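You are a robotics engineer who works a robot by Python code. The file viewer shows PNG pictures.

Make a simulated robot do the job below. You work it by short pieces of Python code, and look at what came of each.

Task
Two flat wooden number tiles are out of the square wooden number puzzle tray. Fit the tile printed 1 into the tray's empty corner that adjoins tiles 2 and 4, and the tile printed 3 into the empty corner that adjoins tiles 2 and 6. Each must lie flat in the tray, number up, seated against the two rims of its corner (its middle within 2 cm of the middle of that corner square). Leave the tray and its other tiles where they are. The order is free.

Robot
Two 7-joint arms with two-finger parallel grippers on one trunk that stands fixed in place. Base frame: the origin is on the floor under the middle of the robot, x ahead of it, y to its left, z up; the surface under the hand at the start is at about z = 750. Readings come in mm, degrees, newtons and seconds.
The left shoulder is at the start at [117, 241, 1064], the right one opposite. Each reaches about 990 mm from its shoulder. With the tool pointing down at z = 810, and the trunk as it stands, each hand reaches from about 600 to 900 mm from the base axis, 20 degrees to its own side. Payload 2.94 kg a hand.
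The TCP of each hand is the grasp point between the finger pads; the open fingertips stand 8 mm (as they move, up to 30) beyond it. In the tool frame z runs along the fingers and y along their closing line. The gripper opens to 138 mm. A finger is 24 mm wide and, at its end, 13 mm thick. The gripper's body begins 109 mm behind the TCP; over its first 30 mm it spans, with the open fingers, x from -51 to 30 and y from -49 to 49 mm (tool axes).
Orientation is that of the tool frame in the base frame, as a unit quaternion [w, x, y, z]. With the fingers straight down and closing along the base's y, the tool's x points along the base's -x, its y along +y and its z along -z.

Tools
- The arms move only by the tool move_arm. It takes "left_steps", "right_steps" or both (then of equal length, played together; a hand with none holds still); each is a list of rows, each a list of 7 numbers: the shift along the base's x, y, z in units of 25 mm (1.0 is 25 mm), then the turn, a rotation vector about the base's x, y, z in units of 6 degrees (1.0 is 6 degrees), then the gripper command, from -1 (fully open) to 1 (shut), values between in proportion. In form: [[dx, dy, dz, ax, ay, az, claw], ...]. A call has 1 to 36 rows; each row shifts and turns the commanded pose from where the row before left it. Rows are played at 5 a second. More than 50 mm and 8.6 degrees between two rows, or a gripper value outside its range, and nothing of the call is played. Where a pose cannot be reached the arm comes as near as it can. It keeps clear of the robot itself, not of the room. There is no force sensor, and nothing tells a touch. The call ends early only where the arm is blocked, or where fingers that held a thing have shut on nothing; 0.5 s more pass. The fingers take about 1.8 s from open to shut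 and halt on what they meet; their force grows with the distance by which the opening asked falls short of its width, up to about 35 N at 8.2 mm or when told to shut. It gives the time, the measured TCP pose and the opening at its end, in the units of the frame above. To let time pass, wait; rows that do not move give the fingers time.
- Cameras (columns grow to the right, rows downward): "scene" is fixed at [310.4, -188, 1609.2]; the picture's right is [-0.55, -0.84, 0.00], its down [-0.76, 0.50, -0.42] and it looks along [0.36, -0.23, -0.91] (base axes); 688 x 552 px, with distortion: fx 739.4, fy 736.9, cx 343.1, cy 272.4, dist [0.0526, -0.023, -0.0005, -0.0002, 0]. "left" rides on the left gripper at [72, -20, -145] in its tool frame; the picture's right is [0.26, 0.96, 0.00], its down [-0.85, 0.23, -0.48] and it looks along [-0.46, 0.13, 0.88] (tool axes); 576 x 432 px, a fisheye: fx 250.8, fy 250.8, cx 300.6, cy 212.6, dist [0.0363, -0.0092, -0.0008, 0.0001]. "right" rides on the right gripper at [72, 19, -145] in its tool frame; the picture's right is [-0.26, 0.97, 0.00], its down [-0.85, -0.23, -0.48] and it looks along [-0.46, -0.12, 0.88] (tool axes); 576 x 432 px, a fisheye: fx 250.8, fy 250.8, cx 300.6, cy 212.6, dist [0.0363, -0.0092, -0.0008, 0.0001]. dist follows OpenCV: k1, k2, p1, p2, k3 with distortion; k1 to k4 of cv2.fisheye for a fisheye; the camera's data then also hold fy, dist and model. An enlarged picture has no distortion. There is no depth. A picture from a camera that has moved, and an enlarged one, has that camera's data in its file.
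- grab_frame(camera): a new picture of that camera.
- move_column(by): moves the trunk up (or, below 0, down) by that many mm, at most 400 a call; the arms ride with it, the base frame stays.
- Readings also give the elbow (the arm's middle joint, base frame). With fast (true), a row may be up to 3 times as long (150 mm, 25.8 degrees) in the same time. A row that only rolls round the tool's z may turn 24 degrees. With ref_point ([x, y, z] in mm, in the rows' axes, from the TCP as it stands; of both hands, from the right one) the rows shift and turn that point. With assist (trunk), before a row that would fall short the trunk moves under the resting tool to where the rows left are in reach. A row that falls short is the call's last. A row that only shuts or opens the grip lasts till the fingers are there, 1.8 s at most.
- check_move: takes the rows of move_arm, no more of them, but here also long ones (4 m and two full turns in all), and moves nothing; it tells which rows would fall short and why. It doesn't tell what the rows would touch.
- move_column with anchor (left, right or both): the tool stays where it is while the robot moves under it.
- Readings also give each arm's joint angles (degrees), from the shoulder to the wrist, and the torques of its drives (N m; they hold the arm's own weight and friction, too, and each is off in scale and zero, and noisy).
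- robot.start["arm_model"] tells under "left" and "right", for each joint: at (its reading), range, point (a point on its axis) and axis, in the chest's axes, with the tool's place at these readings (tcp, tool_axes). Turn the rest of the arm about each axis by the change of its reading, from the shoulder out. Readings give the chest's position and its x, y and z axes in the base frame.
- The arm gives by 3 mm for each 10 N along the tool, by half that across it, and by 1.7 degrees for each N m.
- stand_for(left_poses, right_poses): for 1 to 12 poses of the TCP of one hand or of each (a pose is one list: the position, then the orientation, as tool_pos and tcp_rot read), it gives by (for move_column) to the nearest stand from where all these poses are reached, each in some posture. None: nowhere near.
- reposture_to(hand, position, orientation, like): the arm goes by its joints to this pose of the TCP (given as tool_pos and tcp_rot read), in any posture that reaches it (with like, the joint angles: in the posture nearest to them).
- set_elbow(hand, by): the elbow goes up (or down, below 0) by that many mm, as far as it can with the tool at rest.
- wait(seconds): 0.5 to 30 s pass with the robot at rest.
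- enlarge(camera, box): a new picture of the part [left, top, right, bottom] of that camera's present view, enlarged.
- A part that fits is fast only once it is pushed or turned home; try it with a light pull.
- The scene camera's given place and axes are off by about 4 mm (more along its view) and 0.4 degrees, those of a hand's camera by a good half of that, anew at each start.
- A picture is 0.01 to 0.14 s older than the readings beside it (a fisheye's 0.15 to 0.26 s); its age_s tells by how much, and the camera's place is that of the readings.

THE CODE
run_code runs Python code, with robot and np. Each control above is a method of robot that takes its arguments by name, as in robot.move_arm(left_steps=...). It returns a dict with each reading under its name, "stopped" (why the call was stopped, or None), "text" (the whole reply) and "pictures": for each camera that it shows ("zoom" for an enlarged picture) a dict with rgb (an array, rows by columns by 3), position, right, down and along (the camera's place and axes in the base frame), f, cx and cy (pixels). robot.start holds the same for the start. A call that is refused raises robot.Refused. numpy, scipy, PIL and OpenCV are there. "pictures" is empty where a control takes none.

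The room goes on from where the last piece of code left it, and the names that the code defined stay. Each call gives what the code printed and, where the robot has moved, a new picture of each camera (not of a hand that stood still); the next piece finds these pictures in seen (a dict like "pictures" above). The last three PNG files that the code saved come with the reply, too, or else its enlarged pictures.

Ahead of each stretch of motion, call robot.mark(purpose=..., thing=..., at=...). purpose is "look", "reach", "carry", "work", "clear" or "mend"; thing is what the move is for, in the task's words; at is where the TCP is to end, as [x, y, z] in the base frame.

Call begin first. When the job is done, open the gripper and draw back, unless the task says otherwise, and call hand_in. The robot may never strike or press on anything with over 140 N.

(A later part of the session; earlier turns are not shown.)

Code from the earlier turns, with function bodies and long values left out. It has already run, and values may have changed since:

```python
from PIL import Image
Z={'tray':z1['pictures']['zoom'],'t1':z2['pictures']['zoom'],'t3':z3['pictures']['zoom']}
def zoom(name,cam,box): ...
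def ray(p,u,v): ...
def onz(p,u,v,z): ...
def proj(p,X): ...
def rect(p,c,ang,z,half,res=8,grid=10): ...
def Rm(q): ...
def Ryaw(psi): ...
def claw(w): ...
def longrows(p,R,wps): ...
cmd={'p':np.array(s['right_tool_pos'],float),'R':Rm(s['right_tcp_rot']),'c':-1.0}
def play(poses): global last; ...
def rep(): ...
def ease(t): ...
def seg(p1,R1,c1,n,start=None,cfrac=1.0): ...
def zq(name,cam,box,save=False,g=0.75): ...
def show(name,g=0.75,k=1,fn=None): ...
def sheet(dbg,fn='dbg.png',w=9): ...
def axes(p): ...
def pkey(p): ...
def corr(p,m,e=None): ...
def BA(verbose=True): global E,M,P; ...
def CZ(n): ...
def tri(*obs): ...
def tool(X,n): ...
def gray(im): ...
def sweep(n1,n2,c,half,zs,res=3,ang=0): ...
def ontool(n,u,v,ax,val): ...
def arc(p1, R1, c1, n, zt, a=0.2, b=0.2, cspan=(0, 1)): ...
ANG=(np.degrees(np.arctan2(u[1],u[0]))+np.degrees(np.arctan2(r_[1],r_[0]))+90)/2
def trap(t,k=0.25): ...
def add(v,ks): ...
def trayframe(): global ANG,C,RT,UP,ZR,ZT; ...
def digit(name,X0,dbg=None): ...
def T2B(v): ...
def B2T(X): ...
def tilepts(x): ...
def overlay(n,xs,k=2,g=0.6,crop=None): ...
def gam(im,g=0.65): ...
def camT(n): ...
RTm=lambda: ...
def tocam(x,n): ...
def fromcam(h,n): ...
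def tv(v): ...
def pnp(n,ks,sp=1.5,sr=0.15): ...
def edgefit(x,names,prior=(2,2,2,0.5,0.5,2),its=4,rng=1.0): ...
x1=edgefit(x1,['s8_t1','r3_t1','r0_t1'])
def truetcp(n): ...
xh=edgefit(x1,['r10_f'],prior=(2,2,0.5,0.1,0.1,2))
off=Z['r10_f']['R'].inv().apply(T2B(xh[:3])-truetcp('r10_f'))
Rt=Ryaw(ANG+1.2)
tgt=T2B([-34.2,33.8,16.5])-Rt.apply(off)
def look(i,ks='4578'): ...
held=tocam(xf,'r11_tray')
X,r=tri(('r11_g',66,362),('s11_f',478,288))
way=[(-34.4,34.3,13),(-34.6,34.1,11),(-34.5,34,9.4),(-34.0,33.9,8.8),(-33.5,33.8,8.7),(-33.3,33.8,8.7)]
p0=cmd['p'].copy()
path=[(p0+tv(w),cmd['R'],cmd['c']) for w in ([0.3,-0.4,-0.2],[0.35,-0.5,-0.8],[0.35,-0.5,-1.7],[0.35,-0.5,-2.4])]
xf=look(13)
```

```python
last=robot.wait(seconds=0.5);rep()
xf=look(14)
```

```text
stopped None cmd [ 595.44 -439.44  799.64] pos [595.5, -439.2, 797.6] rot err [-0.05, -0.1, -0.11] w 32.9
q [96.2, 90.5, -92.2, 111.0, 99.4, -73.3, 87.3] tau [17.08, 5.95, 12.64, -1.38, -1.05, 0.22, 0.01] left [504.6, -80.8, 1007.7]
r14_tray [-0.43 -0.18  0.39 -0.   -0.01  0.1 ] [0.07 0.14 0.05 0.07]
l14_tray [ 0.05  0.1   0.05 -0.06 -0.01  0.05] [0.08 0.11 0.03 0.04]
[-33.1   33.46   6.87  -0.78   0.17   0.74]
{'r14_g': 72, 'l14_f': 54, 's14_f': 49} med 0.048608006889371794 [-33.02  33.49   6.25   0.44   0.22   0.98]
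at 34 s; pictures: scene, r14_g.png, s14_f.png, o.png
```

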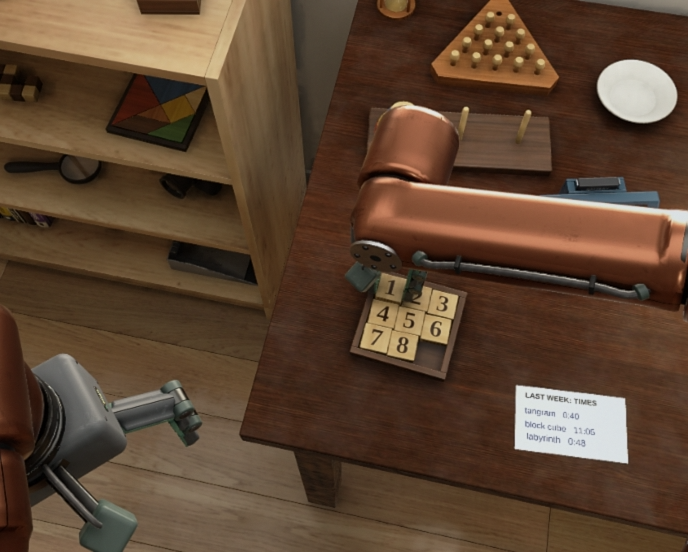

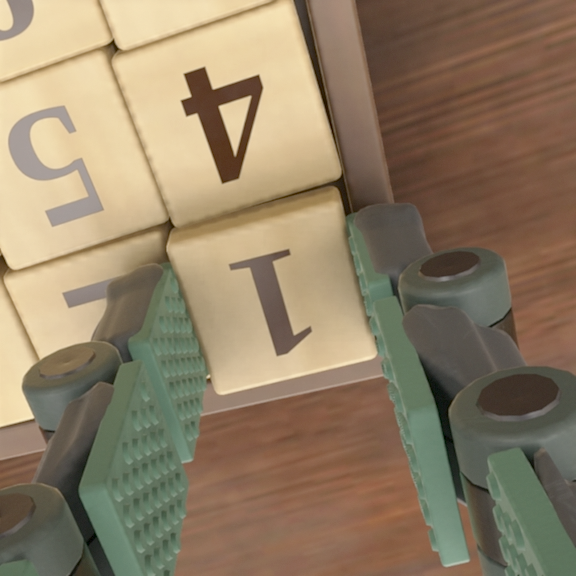

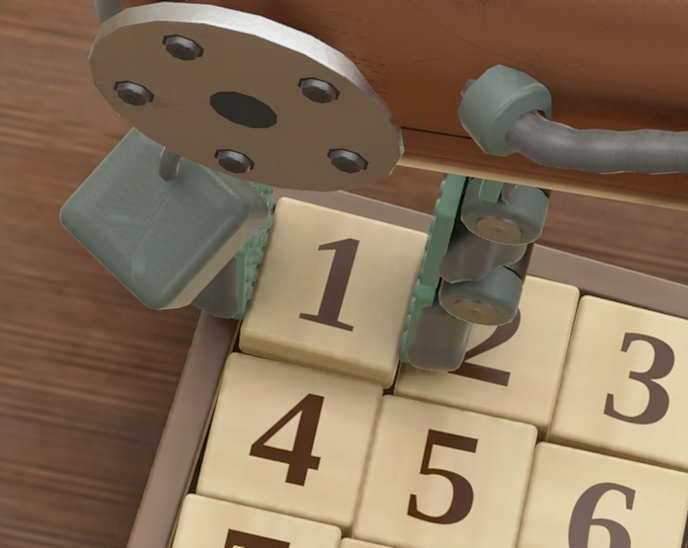

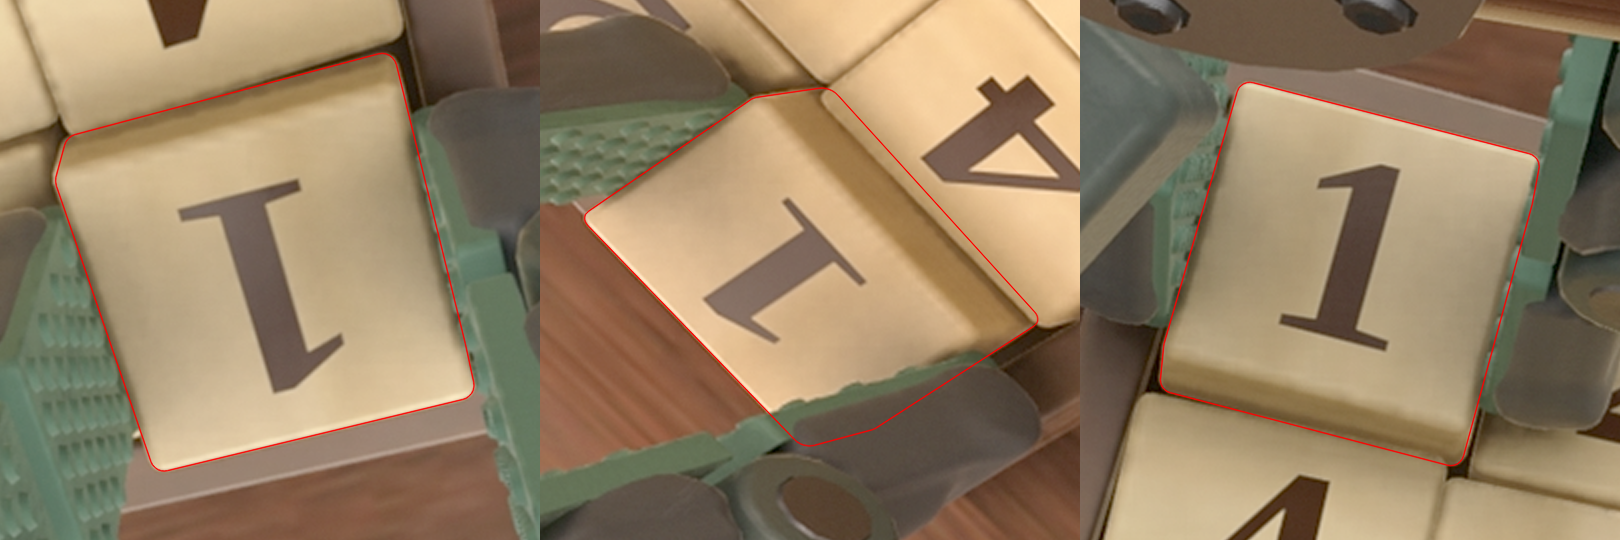

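```python
tgt=cmd['p']+tv([-0.3,0.15,-0.9])
robot.mark(purpose='clear',thing='tile printed 1',at=tgt.tolist())
play([(tgt,cmd['R'],cmd['c']),(tgt,cmd['R'],claw(40)),(tgt,cmd['R'],claw(40))])
i=15
zq(f'r{i}_tray','right',[140,40,350,250]);zq(f'r{i}_g','right',[235,120,375,260],True,0.6);zq(f'l{i}_f','left',[78,122,122,166],True,0.6);zq(f's{i}_f','scene',[335,240,450,332],True,0.6);
```

```text
stopped None cmd [ 595.76 -439.36  798.74] pos [596.3, -439.5, 796.6] rot err [-0.05, -0.1, -0.11] w 40.4
q [96.2, 90.3, -92.2, 110.8, 99.4, -73.2, 87.3] tau [16.85, 5.76, 12.13, -1.27, -1.11, 0.26, 0.01] left [504.5, -80.9, 1007.7]
at 35 s; pictures: scene, right, r15_g.png, l15_f.png, s15_f.png
```

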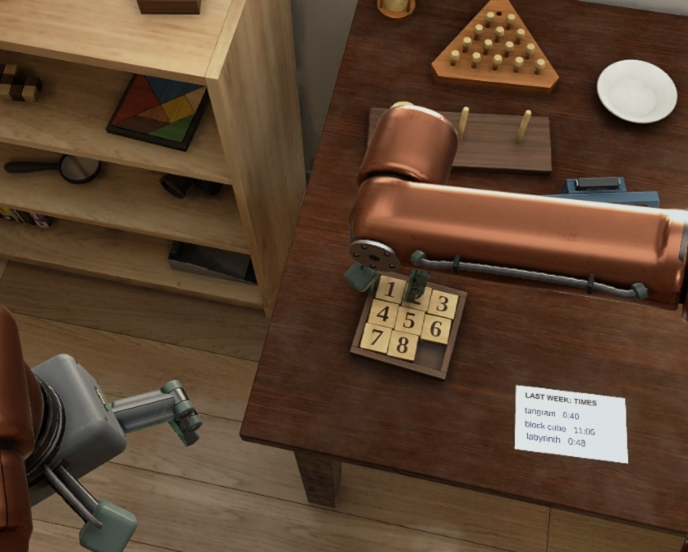

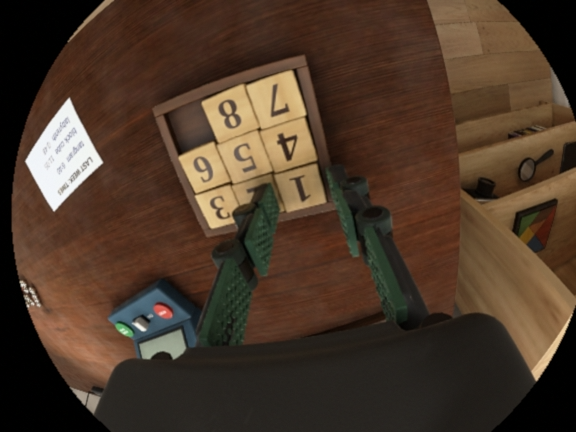

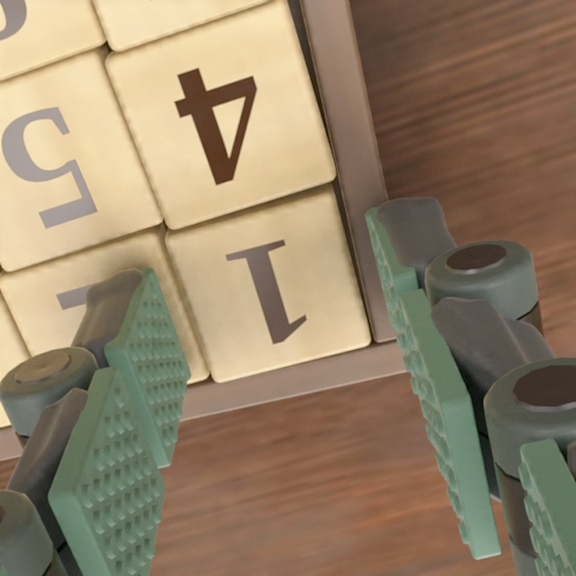

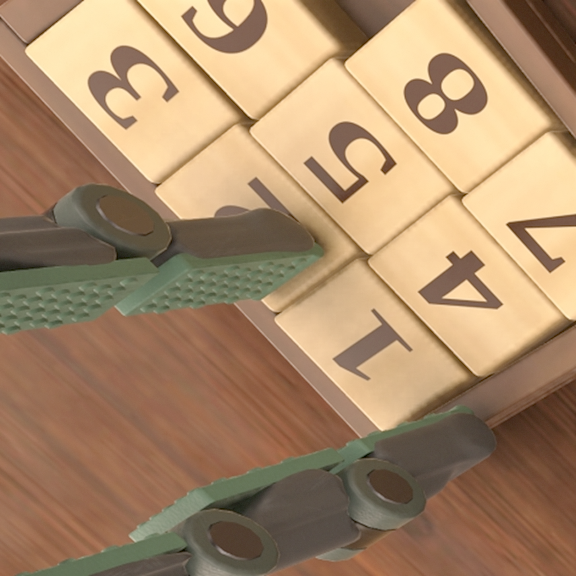

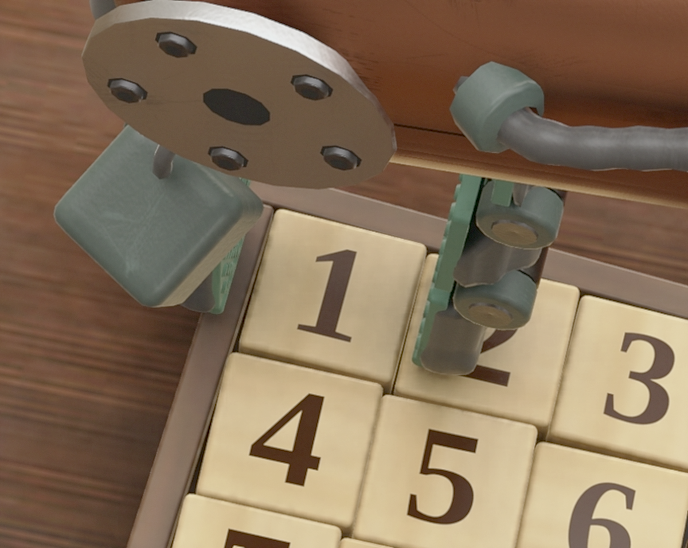

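```python
tgt=cmd['p']+[0,0,140]
robot.mark(purpose='clear',thing='tile printed 1',at=tgt.tolist())
path=seg(tgt,cmd['R'],-1,10)
c0=cmd['c'];path=[(p,R,c0+(-1-c0)*max(0,(i-1)/8)) for i,(p,R,c) in enumerate(path)]
play(path)
zq('sF','scene',[346,266,472,382],True);zq('lF','left',[76,78,146,166],True)
pnp('lF','4578',0.3,0.05)
for k,g in [('1',T2B([-33.3,33,0])),('3',T2B([35,33,0]))]+[(k,P[k]) for k in '245678']:
    try:
        X,r=tri(('sF',*digit('sF',g)),('lF',*digit('lF',g)));print(k,B2T(X),r,'' if k in '13' else X-P[k])
    except Exception as e: print(k,'miss')
```

```text
stopped None cmd [ 595.76 -439.36  938.74] pos [595.6, -440.3, 938.8] rot err [0.01, -0.26, -0.11] w 138.1
q [108.4, 92.8, -86.3, 107.0, 108.6, -89.8, 85.0] tau [16.91, 2.01, 12.37, -2.75, -1.1, 0.14, -0.03] left [504.6, -80.8, 1007.6]
lF [ 0.12  0.06 -0.02 -0.04 -0.01  0.03] [0.13 0.02 0.03 0.07]
1 [-33.17  33.41  -0.3 ] [0.05 0.05] 
3 [34.56 33.26 -0.25] [0. 0.] 
2 [ 0.69 32.53 -0.26] [0.04 0.04] [-0.06 -0.72 -0.3 ]
4 [-32.11  -0.73  -0.37] [0.06 0.06] [-0.01 -0.08 -0.31]
5 [ 0.06  0.2  -0.38] [0.04 0.04] [ 0.07 -0.24 -0.3 ]
6 [32.74 -1.55 -0.39] [0.04 0.04] [-0.79  0.45 -0.49]
7 [-33.21 -30.2   -0.52] [0.06 0.06] [ 0.04 -0.29 -0.36]
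8 [ -0.11 -33.06  -0.45] [0.06 0.06] [ 0.05 -0.38 -0.38]
at 37 s; pictures: scene, right, sF.png, lF.png
```

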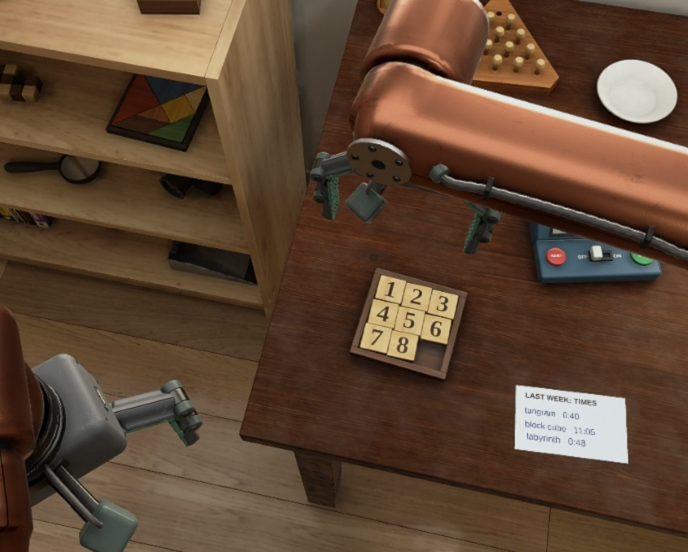

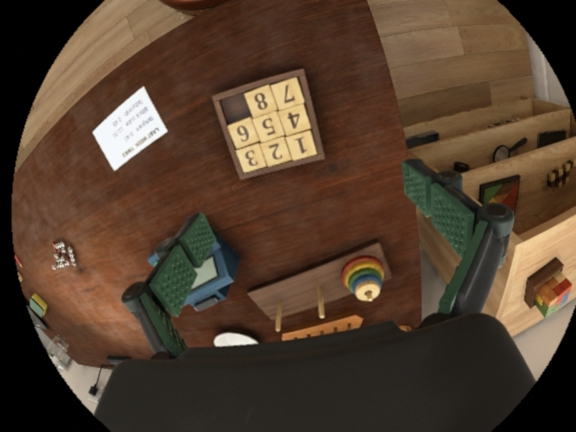

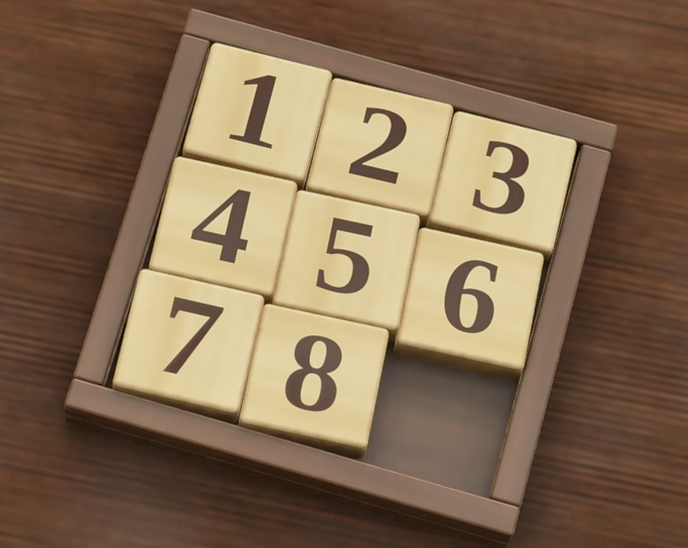

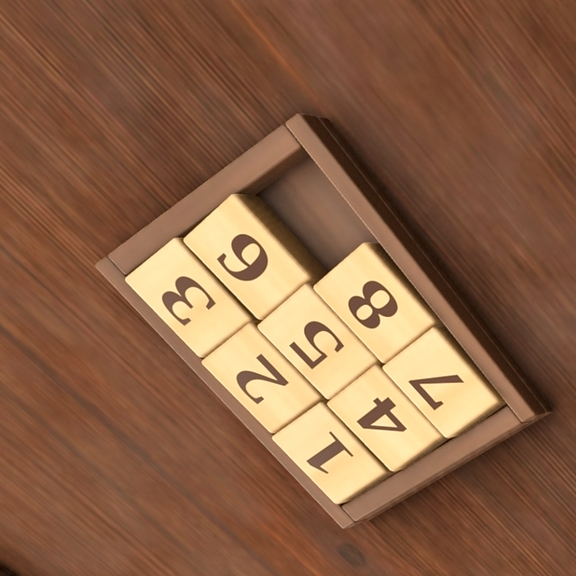

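Request:
hand_in()

```text
Handed in.
```

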